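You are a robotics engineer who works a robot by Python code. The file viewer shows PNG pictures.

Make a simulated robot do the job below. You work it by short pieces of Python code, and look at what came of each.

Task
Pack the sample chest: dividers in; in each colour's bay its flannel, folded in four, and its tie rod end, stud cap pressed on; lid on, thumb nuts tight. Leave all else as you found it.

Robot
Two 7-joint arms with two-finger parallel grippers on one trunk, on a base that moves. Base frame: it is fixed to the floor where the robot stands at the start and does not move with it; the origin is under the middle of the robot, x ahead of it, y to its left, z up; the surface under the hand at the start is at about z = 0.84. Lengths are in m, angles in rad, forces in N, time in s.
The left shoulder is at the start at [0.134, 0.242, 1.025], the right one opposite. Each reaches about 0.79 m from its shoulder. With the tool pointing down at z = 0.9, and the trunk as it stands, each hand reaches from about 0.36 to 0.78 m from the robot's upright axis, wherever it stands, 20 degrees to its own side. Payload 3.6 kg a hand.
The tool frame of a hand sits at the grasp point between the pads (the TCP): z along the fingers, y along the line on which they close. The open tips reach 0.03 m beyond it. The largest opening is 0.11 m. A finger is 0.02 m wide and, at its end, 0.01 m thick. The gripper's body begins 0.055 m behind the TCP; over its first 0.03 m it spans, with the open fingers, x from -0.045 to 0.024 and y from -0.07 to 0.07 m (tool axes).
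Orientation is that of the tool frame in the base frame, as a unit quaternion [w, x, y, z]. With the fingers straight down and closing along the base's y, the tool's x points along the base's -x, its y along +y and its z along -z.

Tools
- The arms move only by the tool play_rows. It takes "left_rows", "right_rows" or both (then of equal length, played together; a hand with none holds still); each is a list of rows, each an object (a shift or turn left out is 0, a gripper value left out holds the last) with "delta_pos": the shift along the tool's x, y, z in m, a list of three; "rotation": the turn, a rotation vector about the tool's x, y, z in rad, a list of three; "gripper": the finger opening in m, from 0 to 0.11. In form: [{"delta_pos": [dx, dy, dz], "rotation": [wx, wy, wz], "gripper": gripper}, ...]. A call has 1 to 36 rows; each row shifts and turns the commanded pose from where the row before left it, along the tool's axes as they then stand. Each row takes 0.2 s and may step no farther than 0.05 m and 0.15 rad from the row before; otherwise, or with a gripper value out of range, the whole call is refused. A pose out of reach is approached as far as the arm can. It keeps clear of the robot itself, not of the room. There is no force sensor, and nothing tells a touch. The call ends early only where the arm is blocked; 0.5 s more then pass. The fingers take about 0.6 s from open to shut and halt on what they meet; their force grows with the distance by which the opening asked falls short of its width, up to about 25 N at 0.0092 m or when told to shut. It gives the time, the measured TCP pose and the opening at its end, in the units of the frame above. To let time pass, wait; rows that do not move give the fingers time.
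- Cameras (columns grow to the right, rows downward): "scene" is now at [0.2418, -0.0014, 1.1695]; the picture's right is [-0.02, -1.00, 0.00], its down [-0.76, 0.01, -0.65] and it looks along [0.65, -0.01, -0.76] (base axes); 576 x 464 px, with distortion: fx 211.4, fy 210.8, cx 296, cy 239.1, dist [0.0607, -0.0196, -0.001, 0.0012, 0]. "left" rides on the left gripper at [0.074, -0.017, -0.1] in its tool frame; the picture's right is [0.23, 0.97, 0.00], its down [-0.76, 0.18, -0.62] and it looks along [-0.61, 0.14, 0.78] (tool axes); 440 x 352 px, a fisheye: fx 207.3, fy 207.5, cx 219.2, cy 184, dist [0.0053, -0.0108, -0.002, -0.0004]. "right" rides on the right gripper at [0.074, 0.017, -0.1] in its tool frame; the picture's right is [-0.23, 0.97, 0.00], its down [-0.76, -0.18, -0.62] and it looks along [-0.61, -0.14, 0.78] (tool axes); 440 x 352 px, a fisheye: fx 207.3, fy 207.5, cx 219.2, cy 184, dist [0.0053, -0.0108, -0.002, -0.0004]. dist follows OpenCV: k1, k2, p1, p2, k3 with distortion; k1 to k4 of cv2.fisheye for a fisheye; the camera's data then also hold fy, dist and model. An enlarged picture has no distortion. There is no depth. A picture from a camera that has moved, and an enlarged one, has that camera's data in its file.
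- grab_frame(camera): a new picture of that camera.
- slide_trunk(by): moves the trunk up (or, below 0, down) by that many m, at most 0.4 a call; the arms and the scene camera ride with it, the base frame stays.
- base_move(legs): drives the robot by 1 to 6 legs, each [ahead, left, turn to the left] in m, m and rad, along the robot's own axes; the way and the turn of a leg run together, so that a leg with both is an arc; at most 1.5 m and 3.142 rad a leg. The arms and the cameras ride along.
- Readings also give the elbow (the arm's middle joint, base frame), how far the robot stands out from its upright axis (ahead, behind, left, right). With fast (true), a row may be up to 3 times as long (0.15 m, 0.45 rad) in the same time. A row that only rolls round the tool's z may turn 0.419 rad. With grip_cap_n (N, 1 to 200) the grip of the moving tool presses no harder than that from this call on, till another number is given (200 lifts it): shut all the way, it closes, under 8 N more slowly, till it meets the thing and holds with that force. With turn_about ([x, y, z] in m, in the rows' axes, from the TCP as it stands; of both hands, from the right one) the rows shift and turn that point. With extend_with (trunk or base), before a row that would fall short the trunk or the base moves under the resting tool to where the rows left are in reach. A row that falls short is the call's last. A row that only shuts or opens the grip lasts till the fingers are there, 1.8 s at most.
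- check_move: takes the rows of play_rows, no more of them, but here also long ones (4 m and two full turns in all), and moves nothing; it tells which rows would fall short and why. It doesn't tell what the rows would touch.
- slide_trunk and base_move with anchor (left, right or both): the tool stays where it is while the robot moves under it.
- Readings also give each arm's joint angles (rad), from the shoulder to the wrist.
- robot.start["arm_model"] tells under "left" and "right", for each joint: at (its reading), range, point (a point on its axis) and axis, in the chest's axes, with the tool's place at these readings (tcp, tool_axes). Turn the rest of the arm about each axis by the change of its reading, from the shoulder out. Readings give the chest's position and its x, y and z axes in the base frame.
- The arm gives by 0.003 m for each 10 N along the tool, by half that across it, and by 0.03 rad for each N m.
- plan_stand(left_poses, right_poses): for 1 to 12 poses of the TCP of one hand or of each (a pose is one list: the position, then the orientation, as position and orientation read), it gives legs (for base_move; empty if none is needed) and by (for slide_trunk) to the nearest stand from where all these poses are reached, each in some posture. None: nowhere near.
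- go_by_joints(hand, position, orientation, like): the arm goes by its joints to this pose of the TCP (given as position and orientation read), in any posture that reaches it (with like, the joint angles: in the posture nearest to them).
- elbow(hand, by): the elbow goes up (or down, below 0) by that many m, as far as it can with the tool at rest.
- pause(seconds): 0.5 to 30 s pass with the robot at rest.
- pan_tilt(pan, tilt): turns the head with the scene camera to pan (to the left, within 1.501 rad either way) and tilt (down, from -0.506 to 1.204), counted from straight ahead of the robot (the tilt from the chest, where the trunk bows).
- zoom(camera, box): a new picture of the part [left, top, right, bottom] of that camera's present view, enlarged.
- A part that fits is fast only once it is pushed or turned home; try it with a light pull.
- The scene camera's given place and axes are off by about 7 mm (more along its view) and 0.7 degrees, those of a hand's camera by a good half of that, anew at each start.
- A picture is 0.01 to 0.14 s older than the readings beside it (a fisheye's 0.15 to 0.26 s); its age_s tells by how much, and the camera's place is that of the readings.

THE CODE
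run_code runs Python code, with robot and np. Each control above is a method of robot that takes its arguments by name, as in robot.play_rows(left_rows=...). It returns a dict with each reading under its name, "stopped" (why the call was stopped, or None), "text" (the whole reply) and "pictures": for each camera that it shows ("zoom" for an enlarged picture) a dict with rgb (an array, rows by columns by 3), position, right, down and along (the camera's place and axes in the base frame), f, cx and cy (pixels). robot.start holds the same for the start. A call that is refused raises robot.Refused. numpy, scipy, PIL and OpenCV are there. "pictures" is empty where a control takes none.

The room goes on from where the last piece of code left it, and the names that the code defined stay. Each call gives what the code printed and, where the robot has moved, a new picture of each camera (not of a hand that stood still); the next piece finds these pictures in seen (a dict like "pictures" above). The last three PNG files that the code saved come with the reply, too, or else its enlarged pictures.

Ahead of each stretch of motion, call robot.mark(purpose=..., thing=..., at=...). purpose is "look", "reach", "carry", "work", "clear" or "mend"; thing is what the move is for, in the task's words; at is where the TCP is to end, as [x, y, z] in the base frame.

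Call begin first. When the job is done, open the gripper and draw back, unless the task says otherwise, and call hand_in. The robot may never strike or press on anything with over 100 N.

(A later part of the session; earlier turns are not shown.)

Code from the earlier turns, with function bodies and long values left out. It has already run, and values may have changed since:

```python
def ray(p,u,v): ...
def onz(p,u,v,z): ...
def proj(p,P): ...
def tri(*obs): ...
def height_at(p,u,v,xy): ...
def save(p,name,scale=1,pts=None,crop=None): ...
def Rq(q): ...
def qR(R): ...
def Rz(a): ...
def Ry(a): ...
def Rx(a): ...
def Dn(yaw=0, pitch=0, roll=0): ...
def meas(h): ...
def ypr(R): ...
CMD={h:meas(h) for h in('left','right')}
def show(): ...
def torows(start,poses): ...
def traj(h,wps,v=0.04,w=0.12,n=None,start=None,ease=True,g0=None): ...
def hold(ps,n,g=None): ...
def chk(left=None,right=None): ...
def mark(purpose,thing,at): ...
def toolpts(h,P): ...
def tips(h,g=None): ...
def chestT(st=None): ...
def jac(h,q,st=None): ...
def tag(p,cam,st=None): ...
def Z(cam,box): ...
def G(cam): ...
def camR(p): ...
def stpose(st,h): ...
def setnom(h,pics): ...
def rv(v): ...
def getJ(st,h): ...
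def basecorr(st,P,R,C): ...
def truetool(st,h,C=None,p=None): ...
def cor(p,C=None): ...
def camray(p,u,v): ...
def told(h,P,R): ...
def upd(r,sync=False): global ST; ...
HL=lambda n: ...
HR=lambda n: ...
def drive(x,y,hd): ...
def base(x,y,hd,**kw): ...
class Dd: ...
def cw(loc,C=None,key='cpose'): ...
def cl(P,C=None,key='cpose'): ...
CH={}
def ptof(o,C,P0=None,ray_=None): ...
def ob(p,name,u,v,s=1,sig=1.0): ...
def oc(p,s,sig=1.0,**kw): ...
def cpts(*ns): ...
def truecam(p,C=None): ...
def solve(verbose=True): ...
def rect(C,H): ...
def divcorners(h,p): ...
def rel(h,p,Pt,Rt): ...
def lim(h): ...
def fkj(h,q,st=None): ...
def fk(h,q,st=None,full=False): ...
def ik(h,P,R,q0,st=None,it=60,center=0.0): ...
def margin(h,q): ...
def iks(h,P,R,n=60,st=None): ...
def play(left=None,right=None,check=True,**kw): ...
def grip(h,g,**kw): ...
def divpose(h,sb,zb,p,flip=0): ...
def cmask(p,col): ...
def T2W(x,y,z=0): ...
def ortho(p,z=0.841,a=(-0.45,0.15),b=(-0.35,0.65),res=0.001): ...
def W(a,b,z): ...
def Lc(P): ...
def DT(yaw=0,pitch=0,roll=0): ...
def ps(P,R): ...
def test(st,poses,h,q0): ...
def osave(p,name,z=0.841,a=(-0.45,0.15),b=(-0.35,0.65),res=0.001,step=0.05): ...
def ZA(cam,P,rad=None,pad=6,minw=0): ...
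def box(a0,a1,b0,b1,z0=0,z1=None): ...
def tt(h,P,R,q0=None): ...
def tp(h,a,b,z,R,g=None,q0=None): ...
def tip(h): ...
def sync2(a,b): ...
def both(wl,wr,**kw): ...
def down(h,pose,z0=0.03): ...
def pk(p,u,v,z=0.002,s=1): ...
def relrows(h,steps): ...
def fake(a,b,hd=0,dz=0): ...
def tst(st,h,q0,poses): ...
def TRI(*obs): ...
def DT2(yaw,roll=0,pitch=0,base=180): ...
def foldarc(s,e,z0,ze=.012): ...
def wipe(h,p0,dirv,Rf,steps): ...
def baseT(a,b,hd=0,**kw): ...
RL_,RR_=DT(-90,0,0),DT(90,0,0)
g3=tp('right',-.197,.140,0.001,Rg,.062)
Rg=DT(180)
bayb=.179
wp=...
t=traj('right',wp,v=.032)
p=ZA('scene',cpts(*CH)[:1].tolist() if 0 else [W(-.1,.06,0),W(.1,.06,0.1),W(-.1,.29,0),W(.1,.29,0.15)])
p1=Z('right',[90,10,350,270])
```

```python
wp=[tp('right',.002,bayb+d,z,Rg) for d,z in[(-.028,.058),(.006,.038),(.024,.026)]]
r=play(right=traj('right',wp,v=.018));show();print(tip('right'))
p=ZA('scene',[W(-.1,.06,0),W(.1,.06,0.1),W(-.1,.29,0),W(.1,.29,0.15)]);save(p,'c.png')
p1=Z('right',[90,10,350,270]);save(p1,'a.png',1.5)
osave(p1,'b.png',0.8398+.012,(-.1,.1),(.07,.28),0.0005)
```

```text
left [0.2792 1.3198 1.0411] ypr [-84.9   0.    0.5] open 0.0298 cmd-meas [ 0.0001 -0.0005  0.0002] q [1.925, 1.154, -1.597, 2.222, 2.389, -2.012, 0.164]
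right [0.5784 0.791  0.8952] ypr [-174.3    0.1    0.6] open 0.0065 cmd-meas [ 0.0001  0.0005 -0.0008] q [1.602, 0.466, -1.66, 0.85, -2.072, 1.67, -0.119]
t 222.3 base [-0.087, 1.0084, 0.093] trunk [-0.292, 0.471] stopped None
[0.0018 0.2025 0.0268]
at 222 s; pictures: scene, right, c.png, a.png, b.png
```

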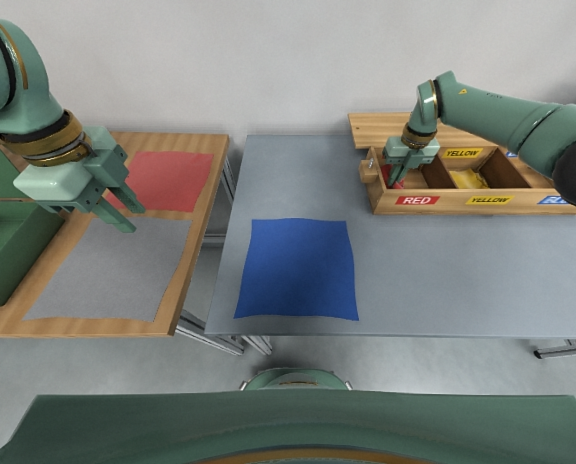

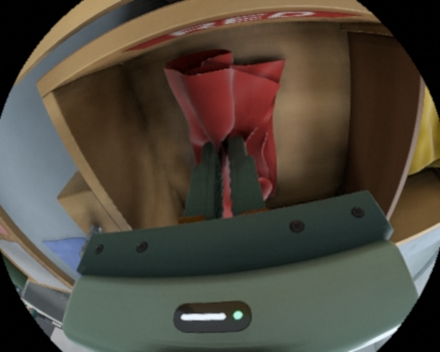

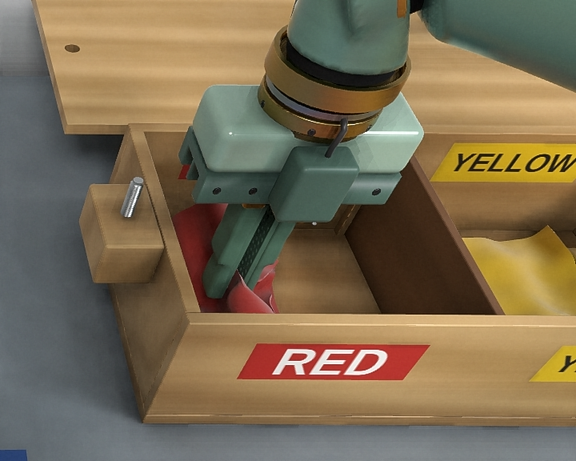

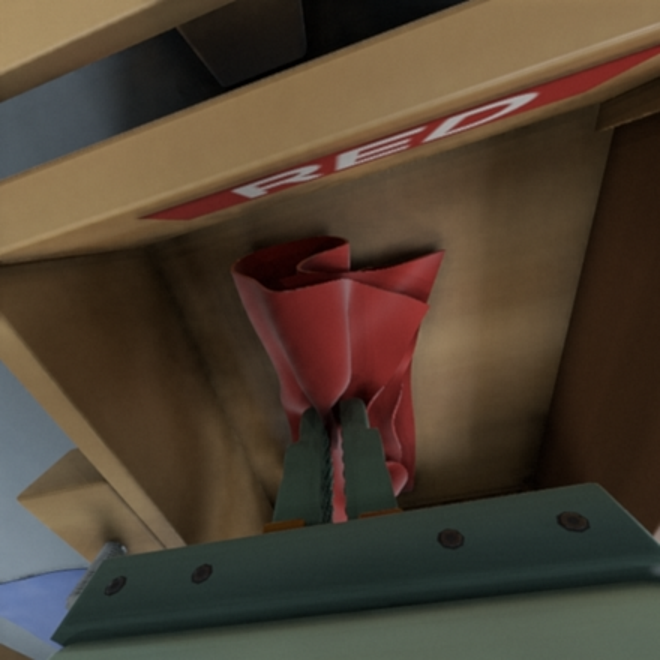

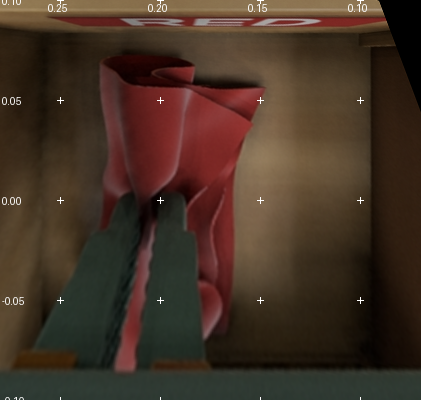

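```python
seq=[(.203,.018,None),(.203,.0125,None),(.203,.0115,None),(.200,.0115,.016),(.195,.0115,.028),(.190,.0115,.039),(.185,.0115,.05),(.180,.0115,.061),(.180,.0115,.061),(.180,.02,.061)]
B=[tp('right',.002,b,z,Rg,g) for b,z,g in seq]
mark('work','red flannel',list(B[-2][0]))
r=play(right=B[:-1]);show();print(tip('right'))
p1=Z('right',[90,10,350,270]);save(p1,'a.png',1.5)
osave(p1,'b.png',0.8398+.014,(-.1,.1),(.07,.28),0.0005)
```

```text
left [0.279  1.3201 1.0409] ypr [-84.9   0.    0.5] open 0.0298 cmd-meas [ 0.0003 -0.0008  0.0004] q [1.925, 1.154, -1.597, 2.222, 2.389, -2.012, 0.164]
right [0.5798 0.7693 0.8815] ypr [-174.2    0.1    0.7] open 0.0608 cmd-meas [ 0.001  -0.0007 -0.0015] q [1.576, 0.487, -1.66, 0.813, -2.061, 1.639, -0.166]
t 224.5 base [-0.087, 1.0084, 0.093] trunk [-0.292, 0.471] stopped None
[0.0011 0.1807 0.0131]
at 224 s; pictures: scene, right, a.png, b.png
```

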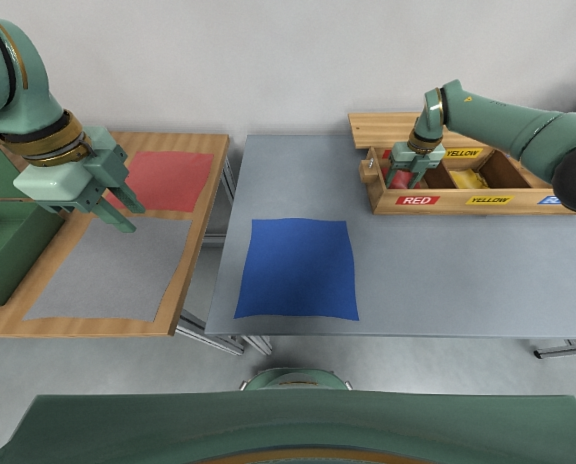

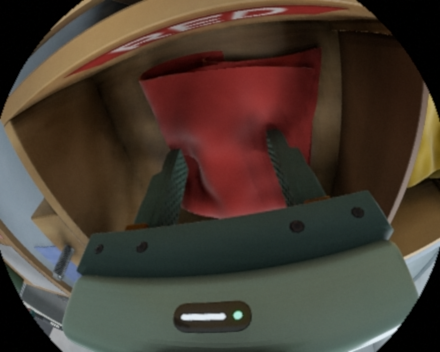

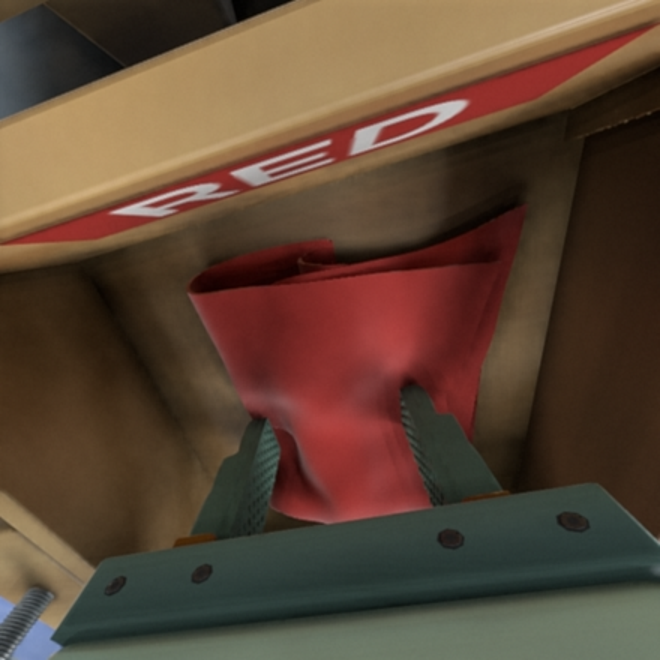

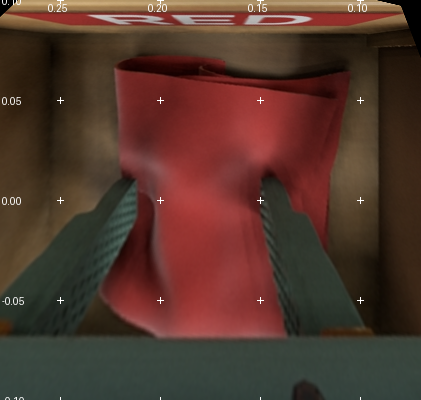

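```python
t=traj('right',[tp('right',.002,.18,.03,Rg),tp('right',-.005,.18,.10,Rg)],v=.03)
mark('clear','red flannel',list(t[-1][0]))
r=play(right=t);show();print(tip('right'))
p1=Z('right',[110,30,330,250]);save(p1,'a.png',2)
osave(p1,'b.png',0.8398+.016,(-.1,.1),(.07,.28),0.0004)
p=ZA('scene',[W(-.1,.06,0),W(.1,.06,0.1),W(-.1,.29,0),W(.1,.29,0.1)]);save(p,'c.png',1.5)
```

```text
left [0.2791 1.3199 1.0409] ypr [-84.9   0.    0.5] open 0.0298 cmd-meas [ 0.0002 -0.0006  0.0004] q [1.925, 1.154, -1.597, 2.222, 2.389, -2.012, 0.164]
right [0.5733 0.7674 0.9687] ypr [-174.3    0.     0.7] open 0.0608 cmd-meas [ 0.0005  0.0003 -0.0005] q [1.751, 0.564, -1.695, 0.97, -2.066, 1.808, -0.169]
t 225.6 base [-0.087, 1.0084, 0.093] trunk [-0.292, 0.471] stopped None
[-0.0055  0.1797  0.1005]
at 226 s; pictures: scene, right, a.png, b.png, c.png
```

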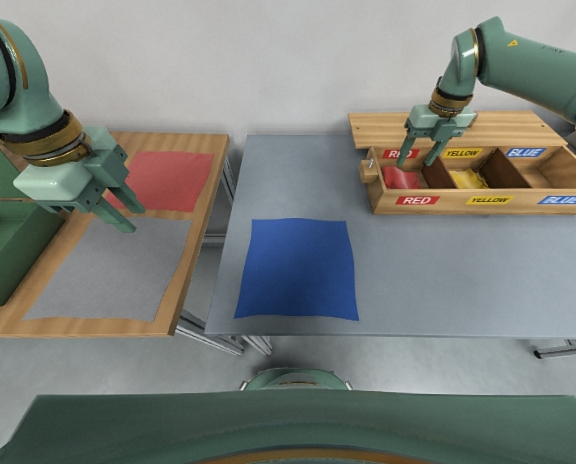

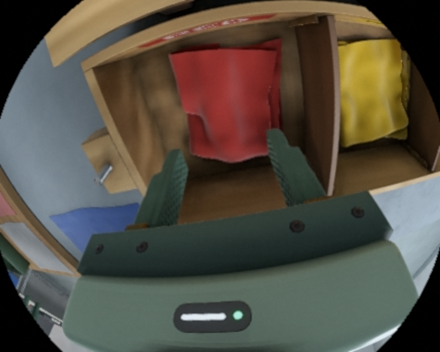

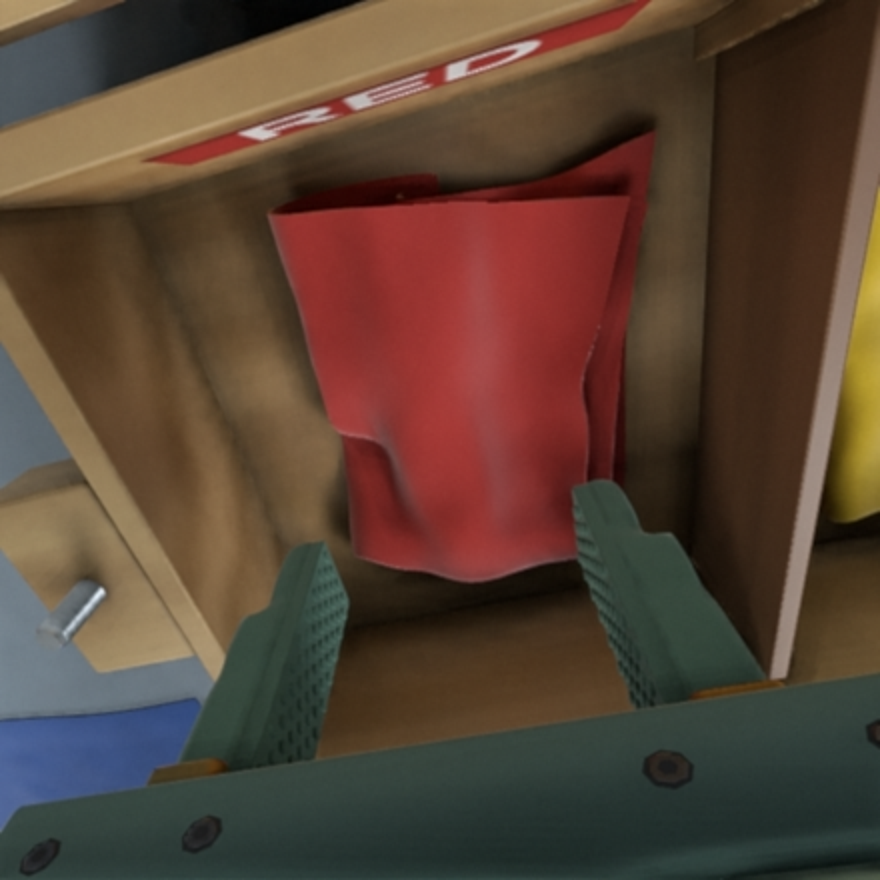

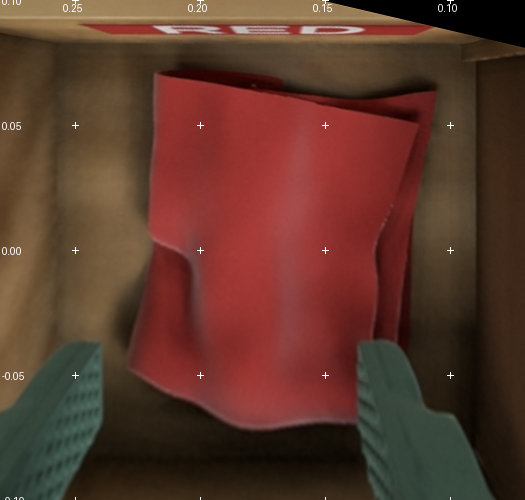

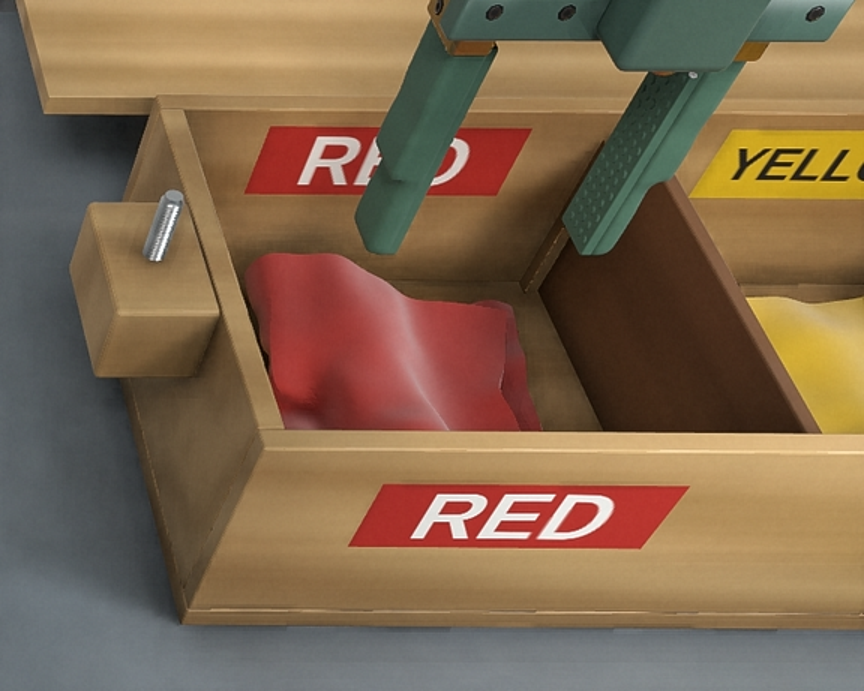

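```python
pb=ZA('scene',[W(-.42,.31,0),W(-.42,.67,0),W(-.08,.31,0),W(-.08,.67,0)])
osave(pb,'c.png',0.8398+.001,(-.42,-.08),(.31,.67),0.0005)
```

```text
at 226 s; pictures: c.png
```

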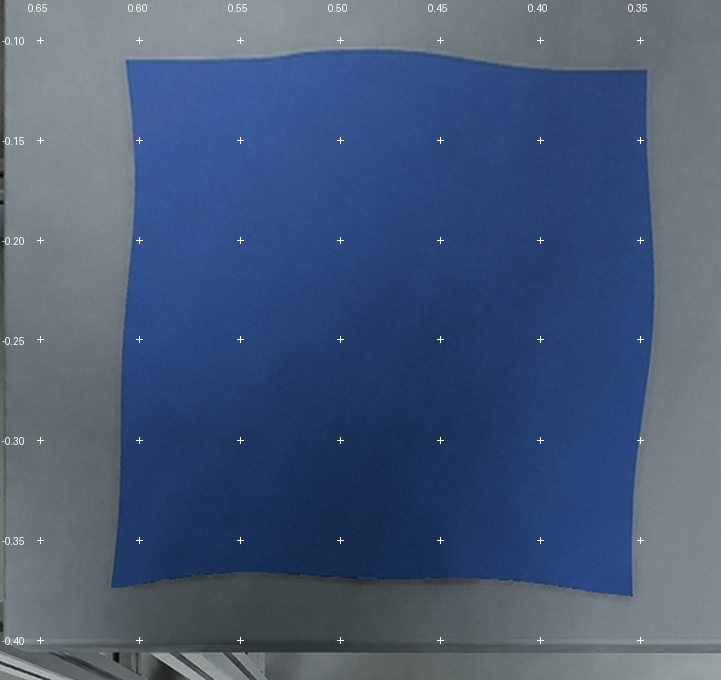

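```python
gl=tp('left',-.363,.599,-.001,RL_,.031);gr=tp('right',-.3675,.366,-.001,RR_,.031)
mark('reach','blue flannel',list(gr[0]))
wl=[tp('left',-.33,.65,.085,RL_,.031),(gl[0]+[0,0,.03],gl[1],.031)]
wr=[tp('right',-.09,.21,.125,DT(160),.05),tp('right',-.28,.32,.085,DT(112),.036),(gr[0]+[0,0,.03],gr[1],.031)]
a_,b_=both(wl,wr,v=.04,w=.135,ease=True)
a_=a_+down('left',gl);b_=b_+down('right',gr)
r=play(left=a_,right=b_);show();print(tip('left'),tip('right'))
p1=Z('right',[140,80,310,250]);save(p1,'a.png')
p2=Z('left',[140,80,310,250]);save(p2,'b.png')
```

```text
left [0.1794 1.1484 0.8715] ypr [-84.9   0.3   0.4] open 0.0298 cmd-meas [ 0.0007  0.0002 -0.0024] q [1.497, 0.6, -1.857, 2.443, 1.662, -1.752, 0.86]
right [0.1933 0.9183 0.8703] ypr [95.6 -0.1 -0.6] open 0.0307 cmd-meas [ 0.0005 -0.0003 -0.0024] q [1.196, 0.621, -1.588, 2.461, -2.822, 2.1, 2.658]
t 229.4 base [-0.087, 1.0084, 0.093] trunk [-0.292, 0.471] stopped None
[-0.3636  0.5988  0.0014] [-0.3677  0.3662  0.0013]
at 229 s; pictures: scene, right, left, a.png, b.png
```

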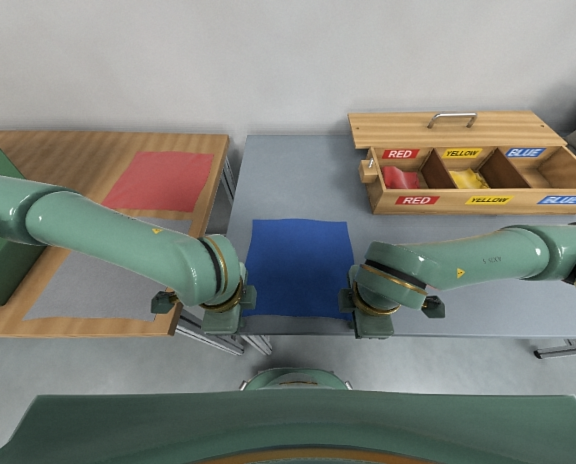

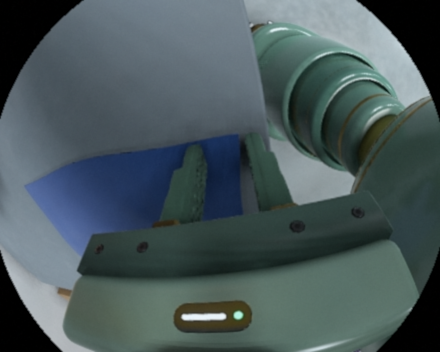

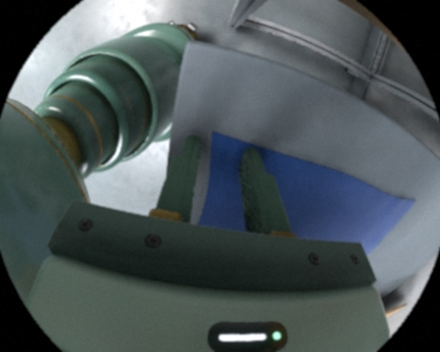

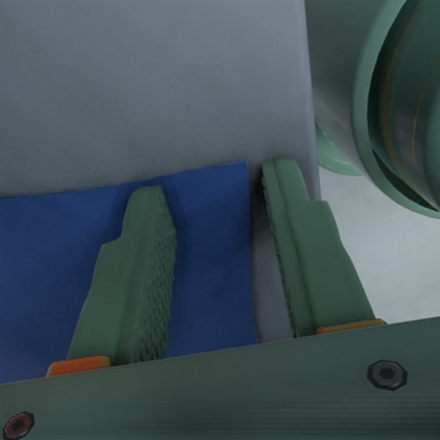

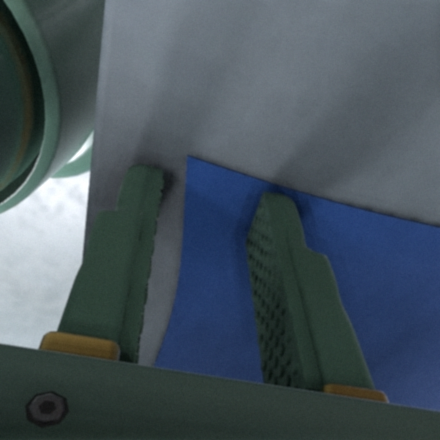

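```python
mark('work','blue flannel',list(gr[0]))
r=play(left=[(gl[0],gl[1],g) for g in(.016,0,0)],right=[(gr[0],gr[1],g) for g in(.016,0,0)],check=False)
show()
p1=Z('right',[160,100,290,230]);save(p1,'a.png')
p2=Z('left',[160,100,290,230]);save(p2,'b.png')
pb=ZA('scene',[W(-.42,.31,0),W(-.42,.67,0),W(-.08,.31,0),W(-.08,.67,0)])
osave(pb,'c.png',0.8398+.001,(-.42,-.08),(.31,.67),0.0007)
```

```text
left [0.1806 1.1484 0.8717] ypr [-84.5   0.5   0.6] open 0.0015 cmd-meas [-0.0005  0.0002 -0.0026] q [1.497, 0.602, -1.857, 2.445, 1.656, -1.751, 0.867]
right [0.1937 0.9189 0.8705] ypr [95.6 -0.2 -0.2] open 0.0025 cmd-meas [ 0.0001 -0.0009 -0.0026] q [1.197, 0.62, -1.585, 2.457, -2.815, 2.103, 2.656]
t 235.2 base [-0.087, 1.0084, 0.093] trunk [-0.292, 0.471] stopped None
at 235 s; pictures: scene, right, left, a.png, b.png, c.png
```

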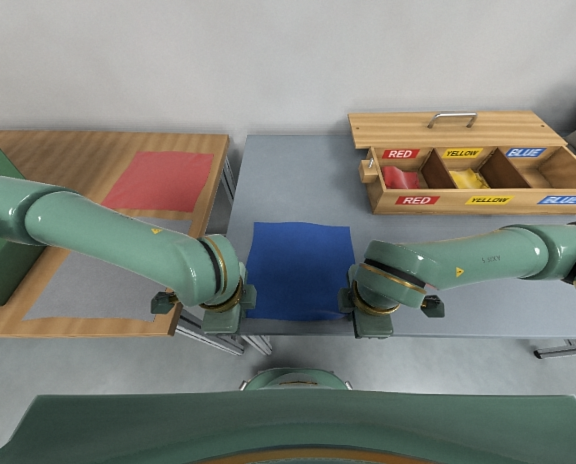

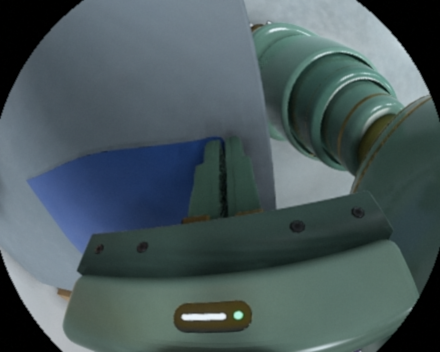

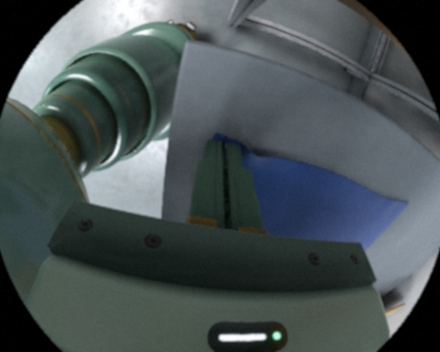

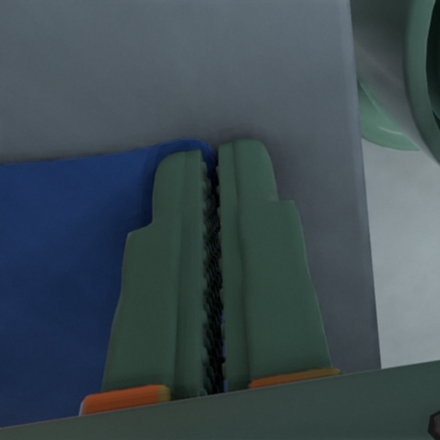

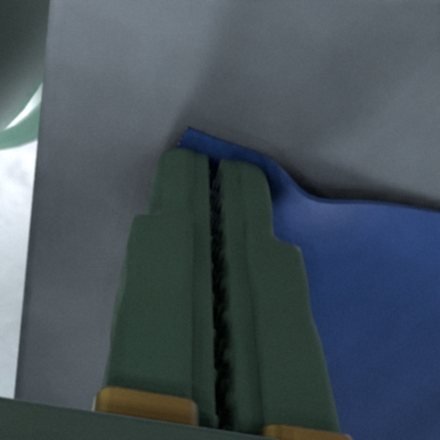

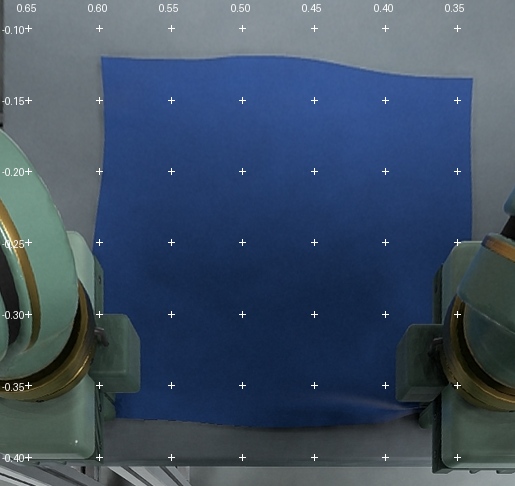

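```python
bl,br=0.599,0.366
arc=[(-.352,.025),(-.315,.068),(-.258,.092),(-.205,.068),(-.174,.030)]
wl=[tp('left',a+.002*i,bl-0.003*i,z,RL_) for i,(a,z) in enumerate(arc)]+[tp('left',-.146,.585,.011,RL_)]
wr=[tp('right',a,br-0.003*i,z,RR_) for i,(a,z) in enumerate(arc)]+[tp('right',-.160,.352,.011,RR_)]
TL,TR=both(wl,wr,v=0.022)
print(len(TL)); chk(TL,TR)
mark('work','blue flannel',list(wr[-1][0]))
k=3
r=play(left=TL[:k],right=TR[:k]);show();print(tip('left'),tip('right'))
p1=Z('right',[140,80,310,250]);save(p1,'a.png')
p2=Z('left',[140,80,310,250]);save(p2,'b.png')
```

```text
15
every row is in reach
left [0.2047 1.1502 0.9157] ypr [-84.5   0.4   0.4] open 0.0006 cmd-meas [ 0.0004 -0.0001 -0.0005] q [1.635, 0.618, -1.78, 2.428, 1.854, -1.749, 0.803]
right [0.2217 0.9194 0.91  ] ypr [95.6 -0.3  0. ] open 0.0025 cmd-meas [0.0001 0.0003 0.001 ] q [1.292, 0.627, -1.473, 2.431, -2.669, 2.152, 2.58]
t 236.9 base [-0.0869, 1.0084, 0.093] trunk [-0.292, 0.471] stopped None
[-0.3382  0.598   0.0456] [-0.3398  0.3646  0.0413]
at 237 s; pictures: scene, right, left, a.png, b.png
```

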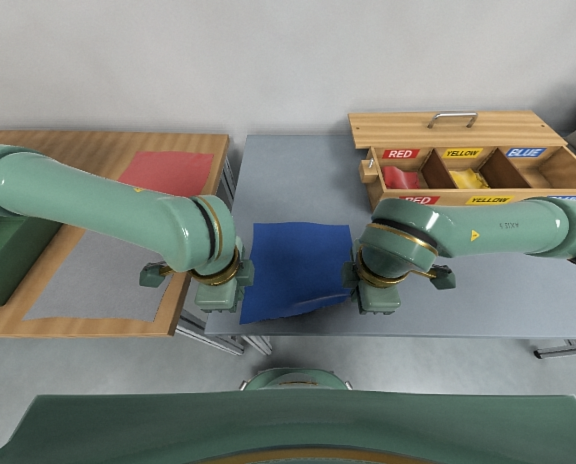

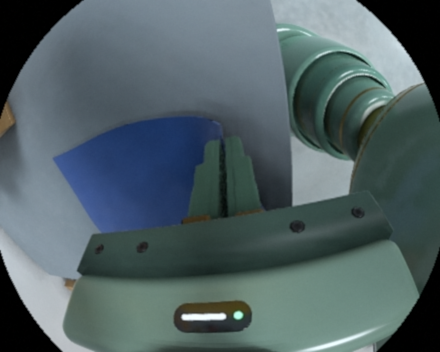

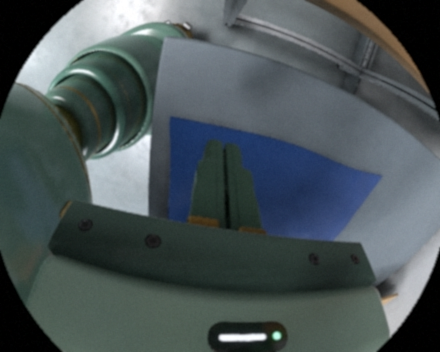

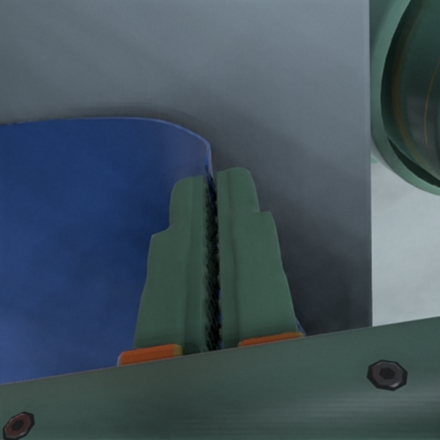

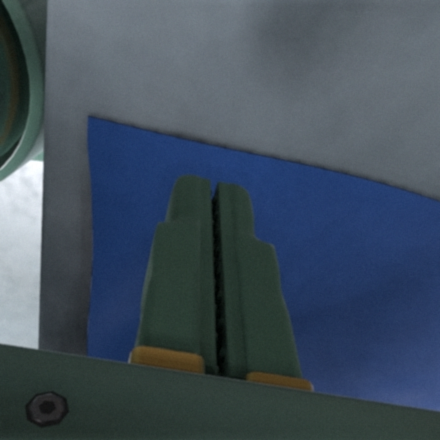

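```python
print(pk(p2,89,116,0.001),pk(p2,88,355,0.001),pk(p2,430,197,0.001))
pb=ZA('scene',[W(-.42,.31,0),W(-.42,.67,0),W(-.08,.31,0),W(-.08,.67,0)])
osave(pb,'c.png',0.8398+.001,(-.42,-.08),(.31,.67),0.0006)
for pit in(0,2,3):
    gl=tp('left',-.3755,.592,-.001,DT(-90,pit,0),.031)
    chk(traj('left',[(gl[0]+[0,0,.02],gl[1],.031)])+down('left',gl,.02),None)
```

```text
[-0.3832  0.6     0.001 ] [-0.3729  0.4656  0.001 ] [-0.2414  0.5988  0.001 ]
every row is in reach
every row is in reach
left hand would fall short: row 3 (row 3: joint 4 at its end (1 is at the shoulder); short by 0.005 m and 0.0 rad; another posture of the arm reaches the last pose; with extend_with the robot looks for a place from which the rows are in reach)
at 237 s; pictures: scene, c.png
```

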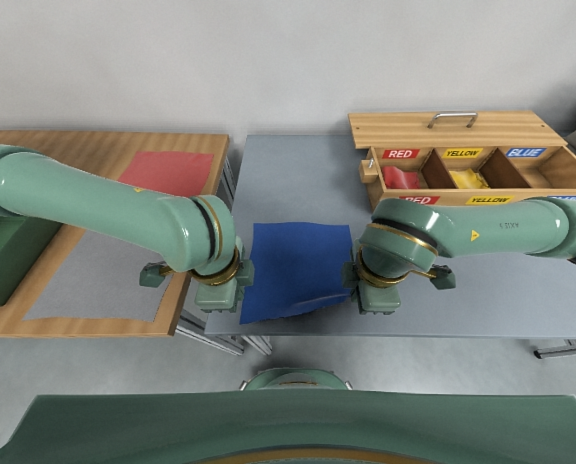

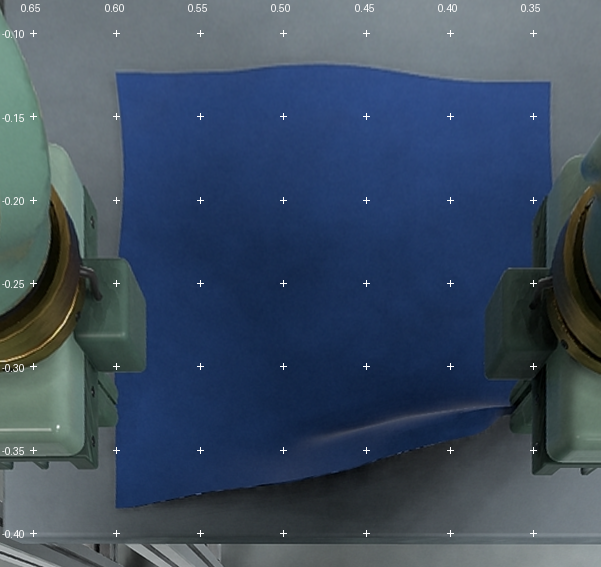

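```python
gl=tp('left',-.372,.587,-.001,DT(-90,2.5,0),.032)
mark('mend','blue flannel',list(gl[0]))
t=traj('left',[(gl[0]+[0,0,.022],gl[1],.032)],v=.018,ease=False)+down('left',gl,.022)
r=play(left=t);show();print(tip('left'))
p2=Z('left',[140,80,310,250]);save(p2,'a.png')
```

```text
left [0.1708 1.1359 0.8711] ypr [-84.5   0.3   2.7] open 0.0319 cmd-meas [ 0.     -0.0004 -0.002 ] q [1.499, 0.529, -1.885, 2.47, 1.621, -1.789, 0.99]
right [0.2214 0.9195 0.9102] ypr [95.6 -0.3  0. ] open 0.0025 cmd-meas [0.0004 0.0002 0.0008] q [1.293, 0.627, -1.473, 2.433, -2.669, 2.154, 2.58]
t 238.3 base [-0.0869, 1.0084, 0.093] trunk [-0.292, 0.471] stopped None
[-0.372   0.5873  0.001 ]
at 238 s; pictures: scene, left, a.png
```

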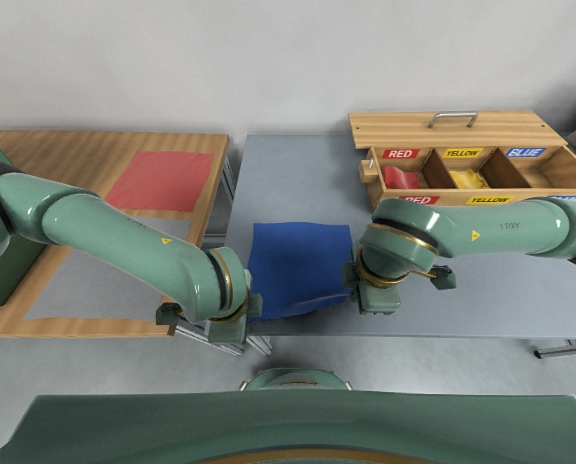

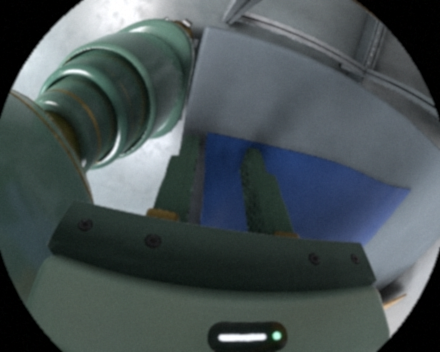

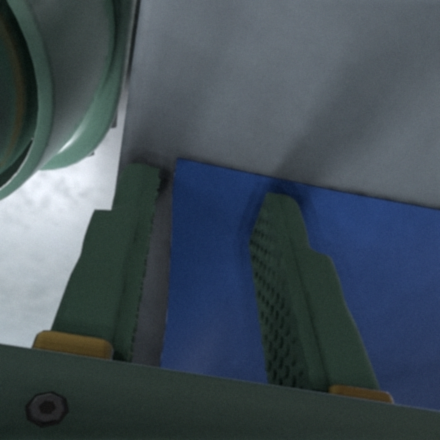

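```python
r=play(left=[(gl[0],gl[1],g) for g in(.016,0,0)],check=False);show()
p2=Z('left',[160,100,290,230]);save(p2,'a.png')
```

```text
left [0.1712 1.1354 0.8714] ypr [-84.5   0.3   3.2] open 0.0025 cmd-meas [-0.0004  0.0001 -0.0023] q [1.501, 0.525, -1.887, 2.473, 1.618, -1.796, 1.0]
right [0.2215 0.9194 0.9099] ypr [95.6 -0.3  0. ] open 0.0025 cmd-meas [0.0003 0.0003 0.0011] q [1.293, 0.627, -1.473, 2.433, -2.669, 2.154, 2.58]
t 239.7 base [-0.087, 1.0084, 0.093] trunk [-0.292, 0.471] stopped None
at 240 s; pictures: scene, left, a.png
```

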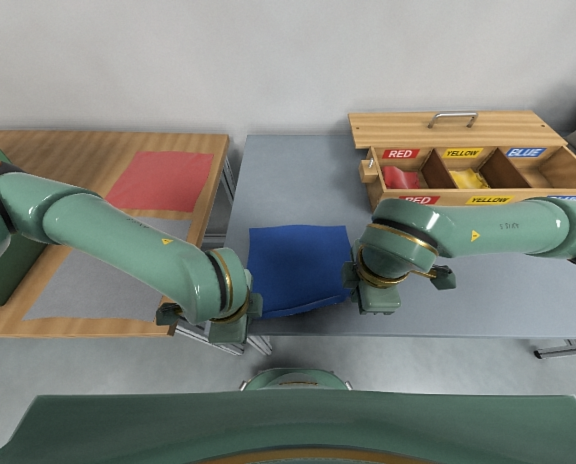

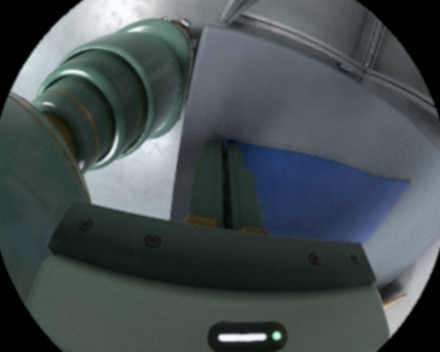

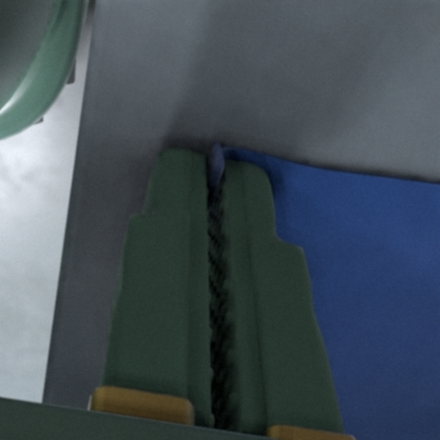

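```python
pb=ZA('scene',[W(-.42,.31,0),W(-.42,.67,0),W(-.08,.31,0),W(-.08,.67,0)])
osave(pb,'c.png',0.8398+.001,(-.42,-.08),(.31,.67),0.0006)
```

```text
at 240 s; pictures: c.png
```

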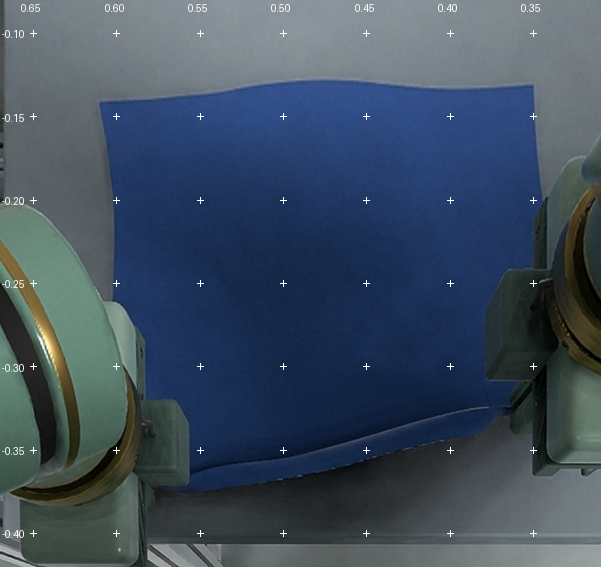

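```python
wl=[tp('left',a,b,z,DT(-90,p_,0)) for a,b,z,p_ in[(-.362,.589,.026,2),(-.325,.592,.068,1),(-.268,.594,.092,0),(-.215,.595,.068,0),(-.184,.596,.030,0),(-.170,.596,.011,0)]]
wr=[tp('right',a,b,z,RR_) for a,b,z in[(-.315,.3645,.068),(-.258,.364,.092),(-.205,.3635,.068),(-.174,.363,.030),(-.158,.363,.011)]]
TL=traj('left',wl,v=.022);n=len(TL)
TR=hold([CMD['right']],2)+traj('right',wr,n=n-2)
print(len(TL),len(TR)); chk(TL,TR)
mark('work','blue flannel',list(wr[-1][0]))
k=6
r=play(left=TL[:k],right=TR[:k]);show();print(tip('left'),tip('right'))
```

```text
14 14
every row is in reach
left [0.2479 1.1496 0.9555] ypr [-84.5   0.4   0.7] open 0.0025 cmd-meas [-0.0004 -0.0002 -0.0003] q [1.744, 0.62, -1.702, 2.311, 2.033, -1.768, 0.674]
right [0.2816 0.9252 0.9551] ypr [95.6 -0.4  0.1] open 0.0025 cmd-meas [-0.0003 -0.0006  0.0002] q [1.426, 0.621, -1.368, 2.264, -2.508, 2.18, 2.407]
t 241.3 base [-0.087, 1.0084, 0.093] trunk [-0.292, 0.471] stopped None
[-0.295   0.5933  0.0853] [-0.2799  0.3646  0.0869]
at 241 s; pictures: scene, right, left
```

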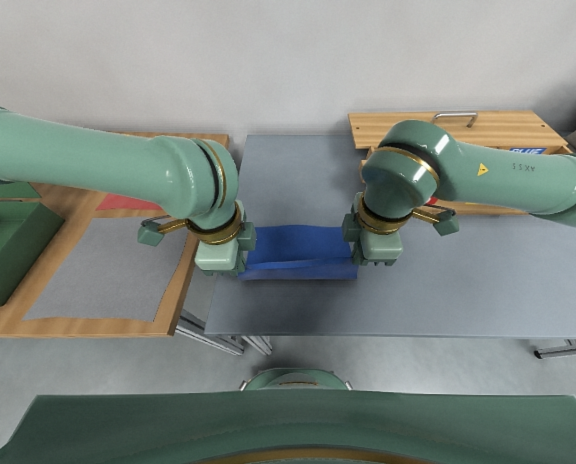

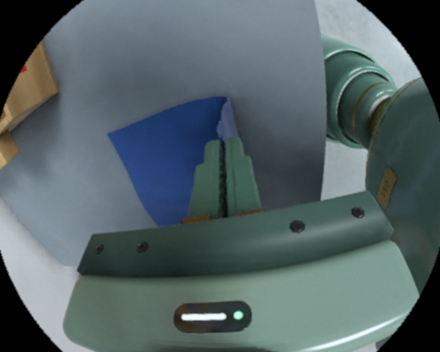

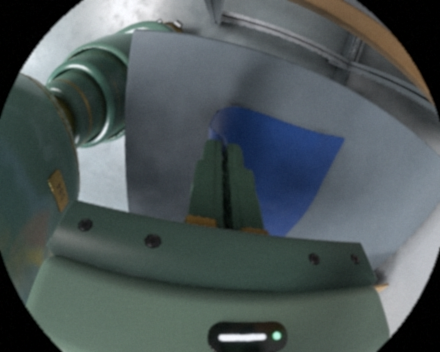

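```python
r=play(left=TL[k:],right=TR[k:]);show();print(tip('left'),tip('right'))
pb=ZA('scene',[W(-.32,.31,0),W(-.32,.67,0),W(-.08,.31,0),W(-.08,.67,0)])
osave(pb,'c.png',0.8398+.001,(-.32,-.08),(.31,.67),0.0006)
```

```text
left [0.3724 1.1642 0.8815] ypr [-84.6   0.3   0.3] open 0.0025 cmd-meas [-0.0002 -0.0004 -0.0004] q [1.513, 0.536, -1.634, 1.773, 1.88, -1.724, 0.215]
right [0.4028 0.936  0.8787] ypr [95.7 -0.5  0. ] open 0.0025 cmd-meas [ 0.0002 -0.0004  0.0004] q [1.353, 0.52, -1.424, 1.73, -2.525, 1.934, 2.122]
t 243.6 base [-0.087, 1.0084, 0.093] trunk [-0.292, 0.471] stopped None
[-0.1698  0.5962  0.0114] [-0.1582  0.3632  0.0106]
at 244 s; pictures: scene, right, left, c.png
```

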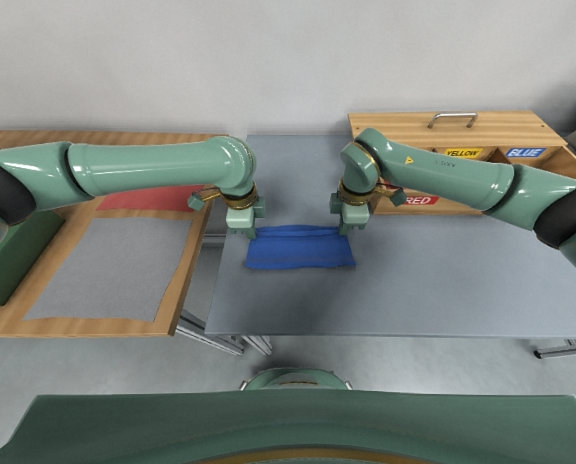

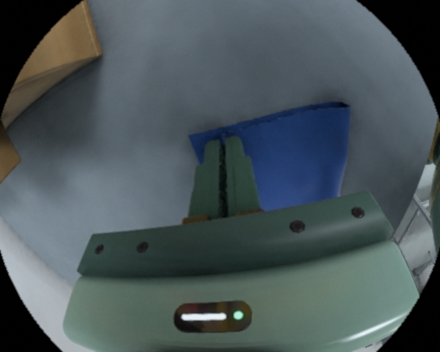

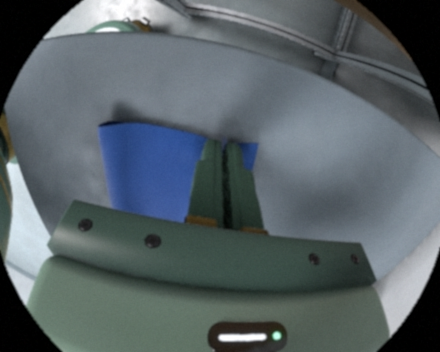

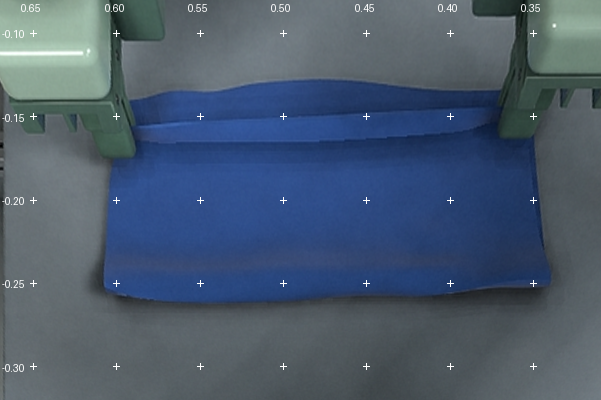

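```python
mark('clear','blue flannel',list(W(-.13,.363,.06)))
sl=[(0.002,.010,0,.010),(0.009,.009,0,.016),(.019,.0085,0,.018),(.028,.0085,0,.018),(.028,.022,0,.018)]
A=wipe('left',(-.170,.596),(1,0),lambda t:RL_,sl);B=wipe('right',(-.158,.363),(1,0),lambda t:RR_,sl)
wl=[tp('left',-.147,.603,.06,RL_,.02),tp('left',-.195,.68,.13,RL_,.025),tp('left',-.25,.758,.17,RL_,.03)]
wr=[tp('right',-.136,.367,.06,RR_,.02),tp('right',-.17,.43,.10,DT(125),.028),tp('right',-.195,.535,.095,DT(172,0,-2),.034)]
nr=traj('right',wr,start=B[-1][:2],g0=.018,v=.035,w=.135)
nl=traj('left',wl,start=A[-1][:2],g0=.018,n=len(nr)-2)
r=play(left=A+nl,right=B+nr);show();print(tip('left'),tip('right'))
pb=ZA('scene',[W(-.32,.31,0),W(-.32,.67,0),W(-.08,.31,0),W(-.08,.67,0)])
osave(pb,'c.png',0.8398+.002,(-.32,-.08),(.31,.67),0.0006)
p=G('right');osave(p,'b.png',0.8398+.002,(-.32,-.08),(.31,.67),0.0006)
```

```text
left [0.2775 1.3192 1.04  ] ypr [-84.6   0.1   0.4] open 0.0298 cmd-meas [ 0.0005 -0.0005  0.0002] q [1.902, 1.154, -1.578, 2.227, 2.391, -2.021, 0.182]
right [0.3505 1.1039 0.962 ] ypr [177.5  -0.6   2.5] open 0.0332 cmd-meas [ 0.0001 -0.0007  0.0006] q [1.693, 0.028, -1.611, 1.518, -2.225, 1.913, 1.014]
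t 247.9 base [-0.087, 1.0084, 0.093] trunk [-0.292, 0.471] stopped None
[-0.2504  0.7584  0.1698] [-0.1949  0.5357  0.0944]
at 248 s; pictures: scene, right, left, c.png, b.png
```

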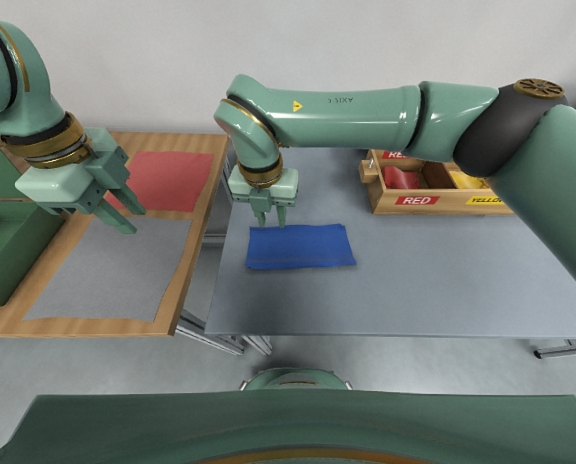

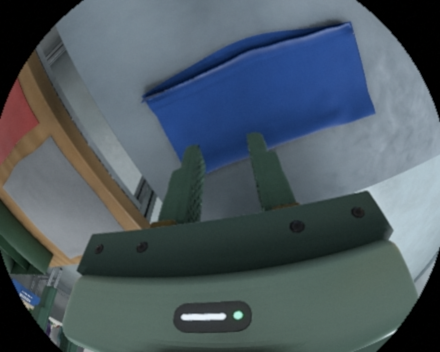

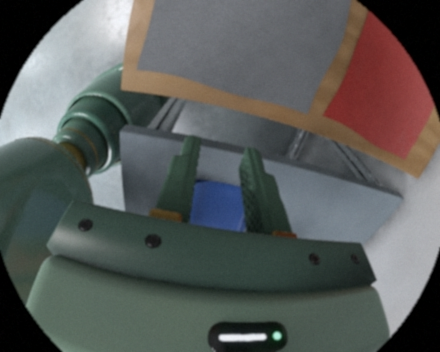

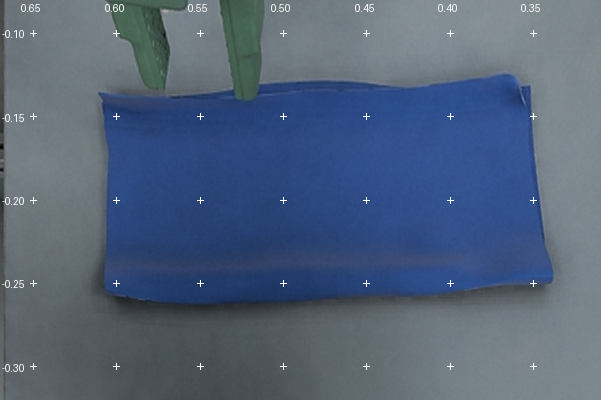

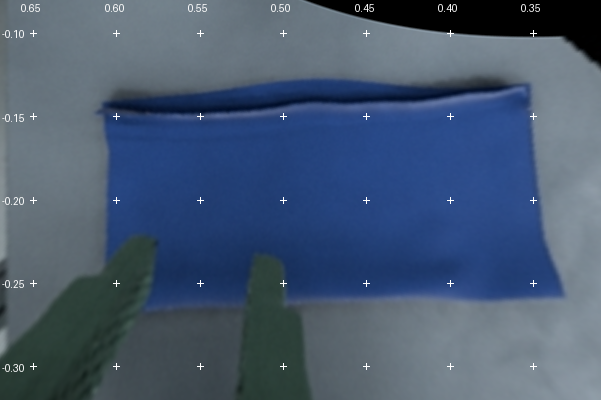

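```python
Rg=DT(180,0,-3)
g2=tp('right',-.203,.5925,0.0,Rg,.034)
mark('reach','blue flannel',list(g2[0]))
pre=(g2[0]+[0,0,.03],g2[1],.034)
t=traj('right',[pre],v=.03,ease=False)+down('right',g2)
r=play(right=t);show();print(tip('right'))
p1=Z('right',[130,80,330,280]);save(p1,'a.png')
```

```text
left [0.2771 1.3185 1.0401] ypr [-84.6   0.    0.3] open 0.0298 cmd-meas [0.0009 0.0002 0.0001] q [1.902, 1.154, -1.578, 2.227, 2.389, -2.019, 0.18]
right [0.3372 1.1605 0.8696] ypr [-174.5   -0.3    3.2] open 0.0329 cmd-meas [-0.0002 -0.0002 -0.0014] q [1.525, -0.192, -1.724, 1.23, -2.272, 1.752, 0.909]
t 249.3 base [-0.0869, 1.0084, 0.093] trunk [-0.292, 0.471] stopped None
[-0.2028  0.5928  0.0014]
at 249 s; pictures: scene, right, a.png
```

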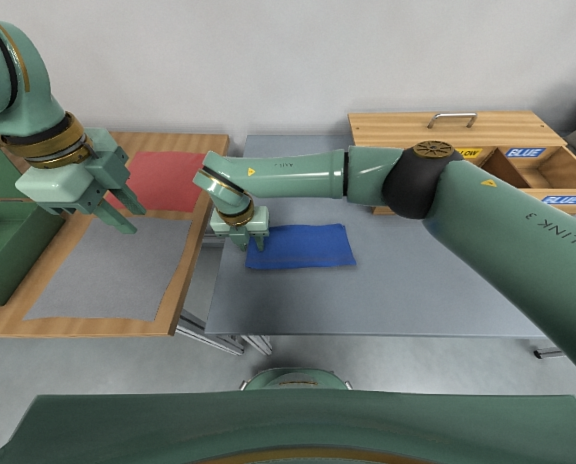

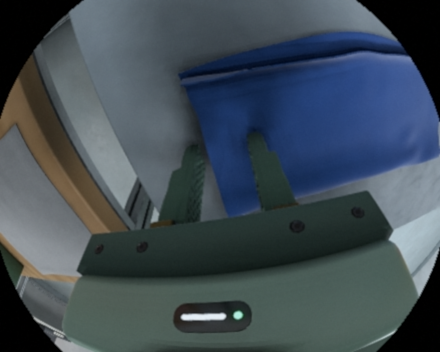

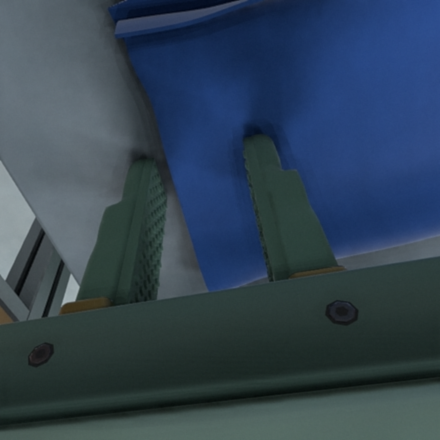

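```python
mark('work','blue flannel',list(g2[0]))
r=play(right=[(g2[0],g2[1],g) for g in(.017,0,0)],check=False);show();print(tip('right'))
p1=Z('right',[130,60,330,260]);save(p1,'a.png')
pb=ZA('scene',[W(-.32,.31,0),W(-.32,.67,0),W(-.08,.31,0),W(-.08,.67,0)])
osave(pb,'c.png',0.8398+.002,(-.32,-.08),(.31,.67),0.0006)
```

```text
left [0.2769 1.3186 1.0401] ypr [-84.6   0.    0.3] open 0.0298 cmd-meas [0.0011 0.0001 0.0001] q [1.902, 1.154, -1.578, 2.227, 2.391, -2.021, 0.18]
right [0.3362 1.1607 0.8705] ypr [-174.4   -0.2    3.5] open 0.0025 cmd-meas [ 0.0008 -0.0004 -0.0023] q [1.529, -0.194, -1.724, 1.232, -2.269, 1.756, 0.909]
t 251.1 base [-0.0869, 1.0084, 0.093] trunk [-0.292, 0.471] stopped None
[-0.2038  0.593   0.0023]
at 251 s; pictures: scene, right, a.png, c.png
```

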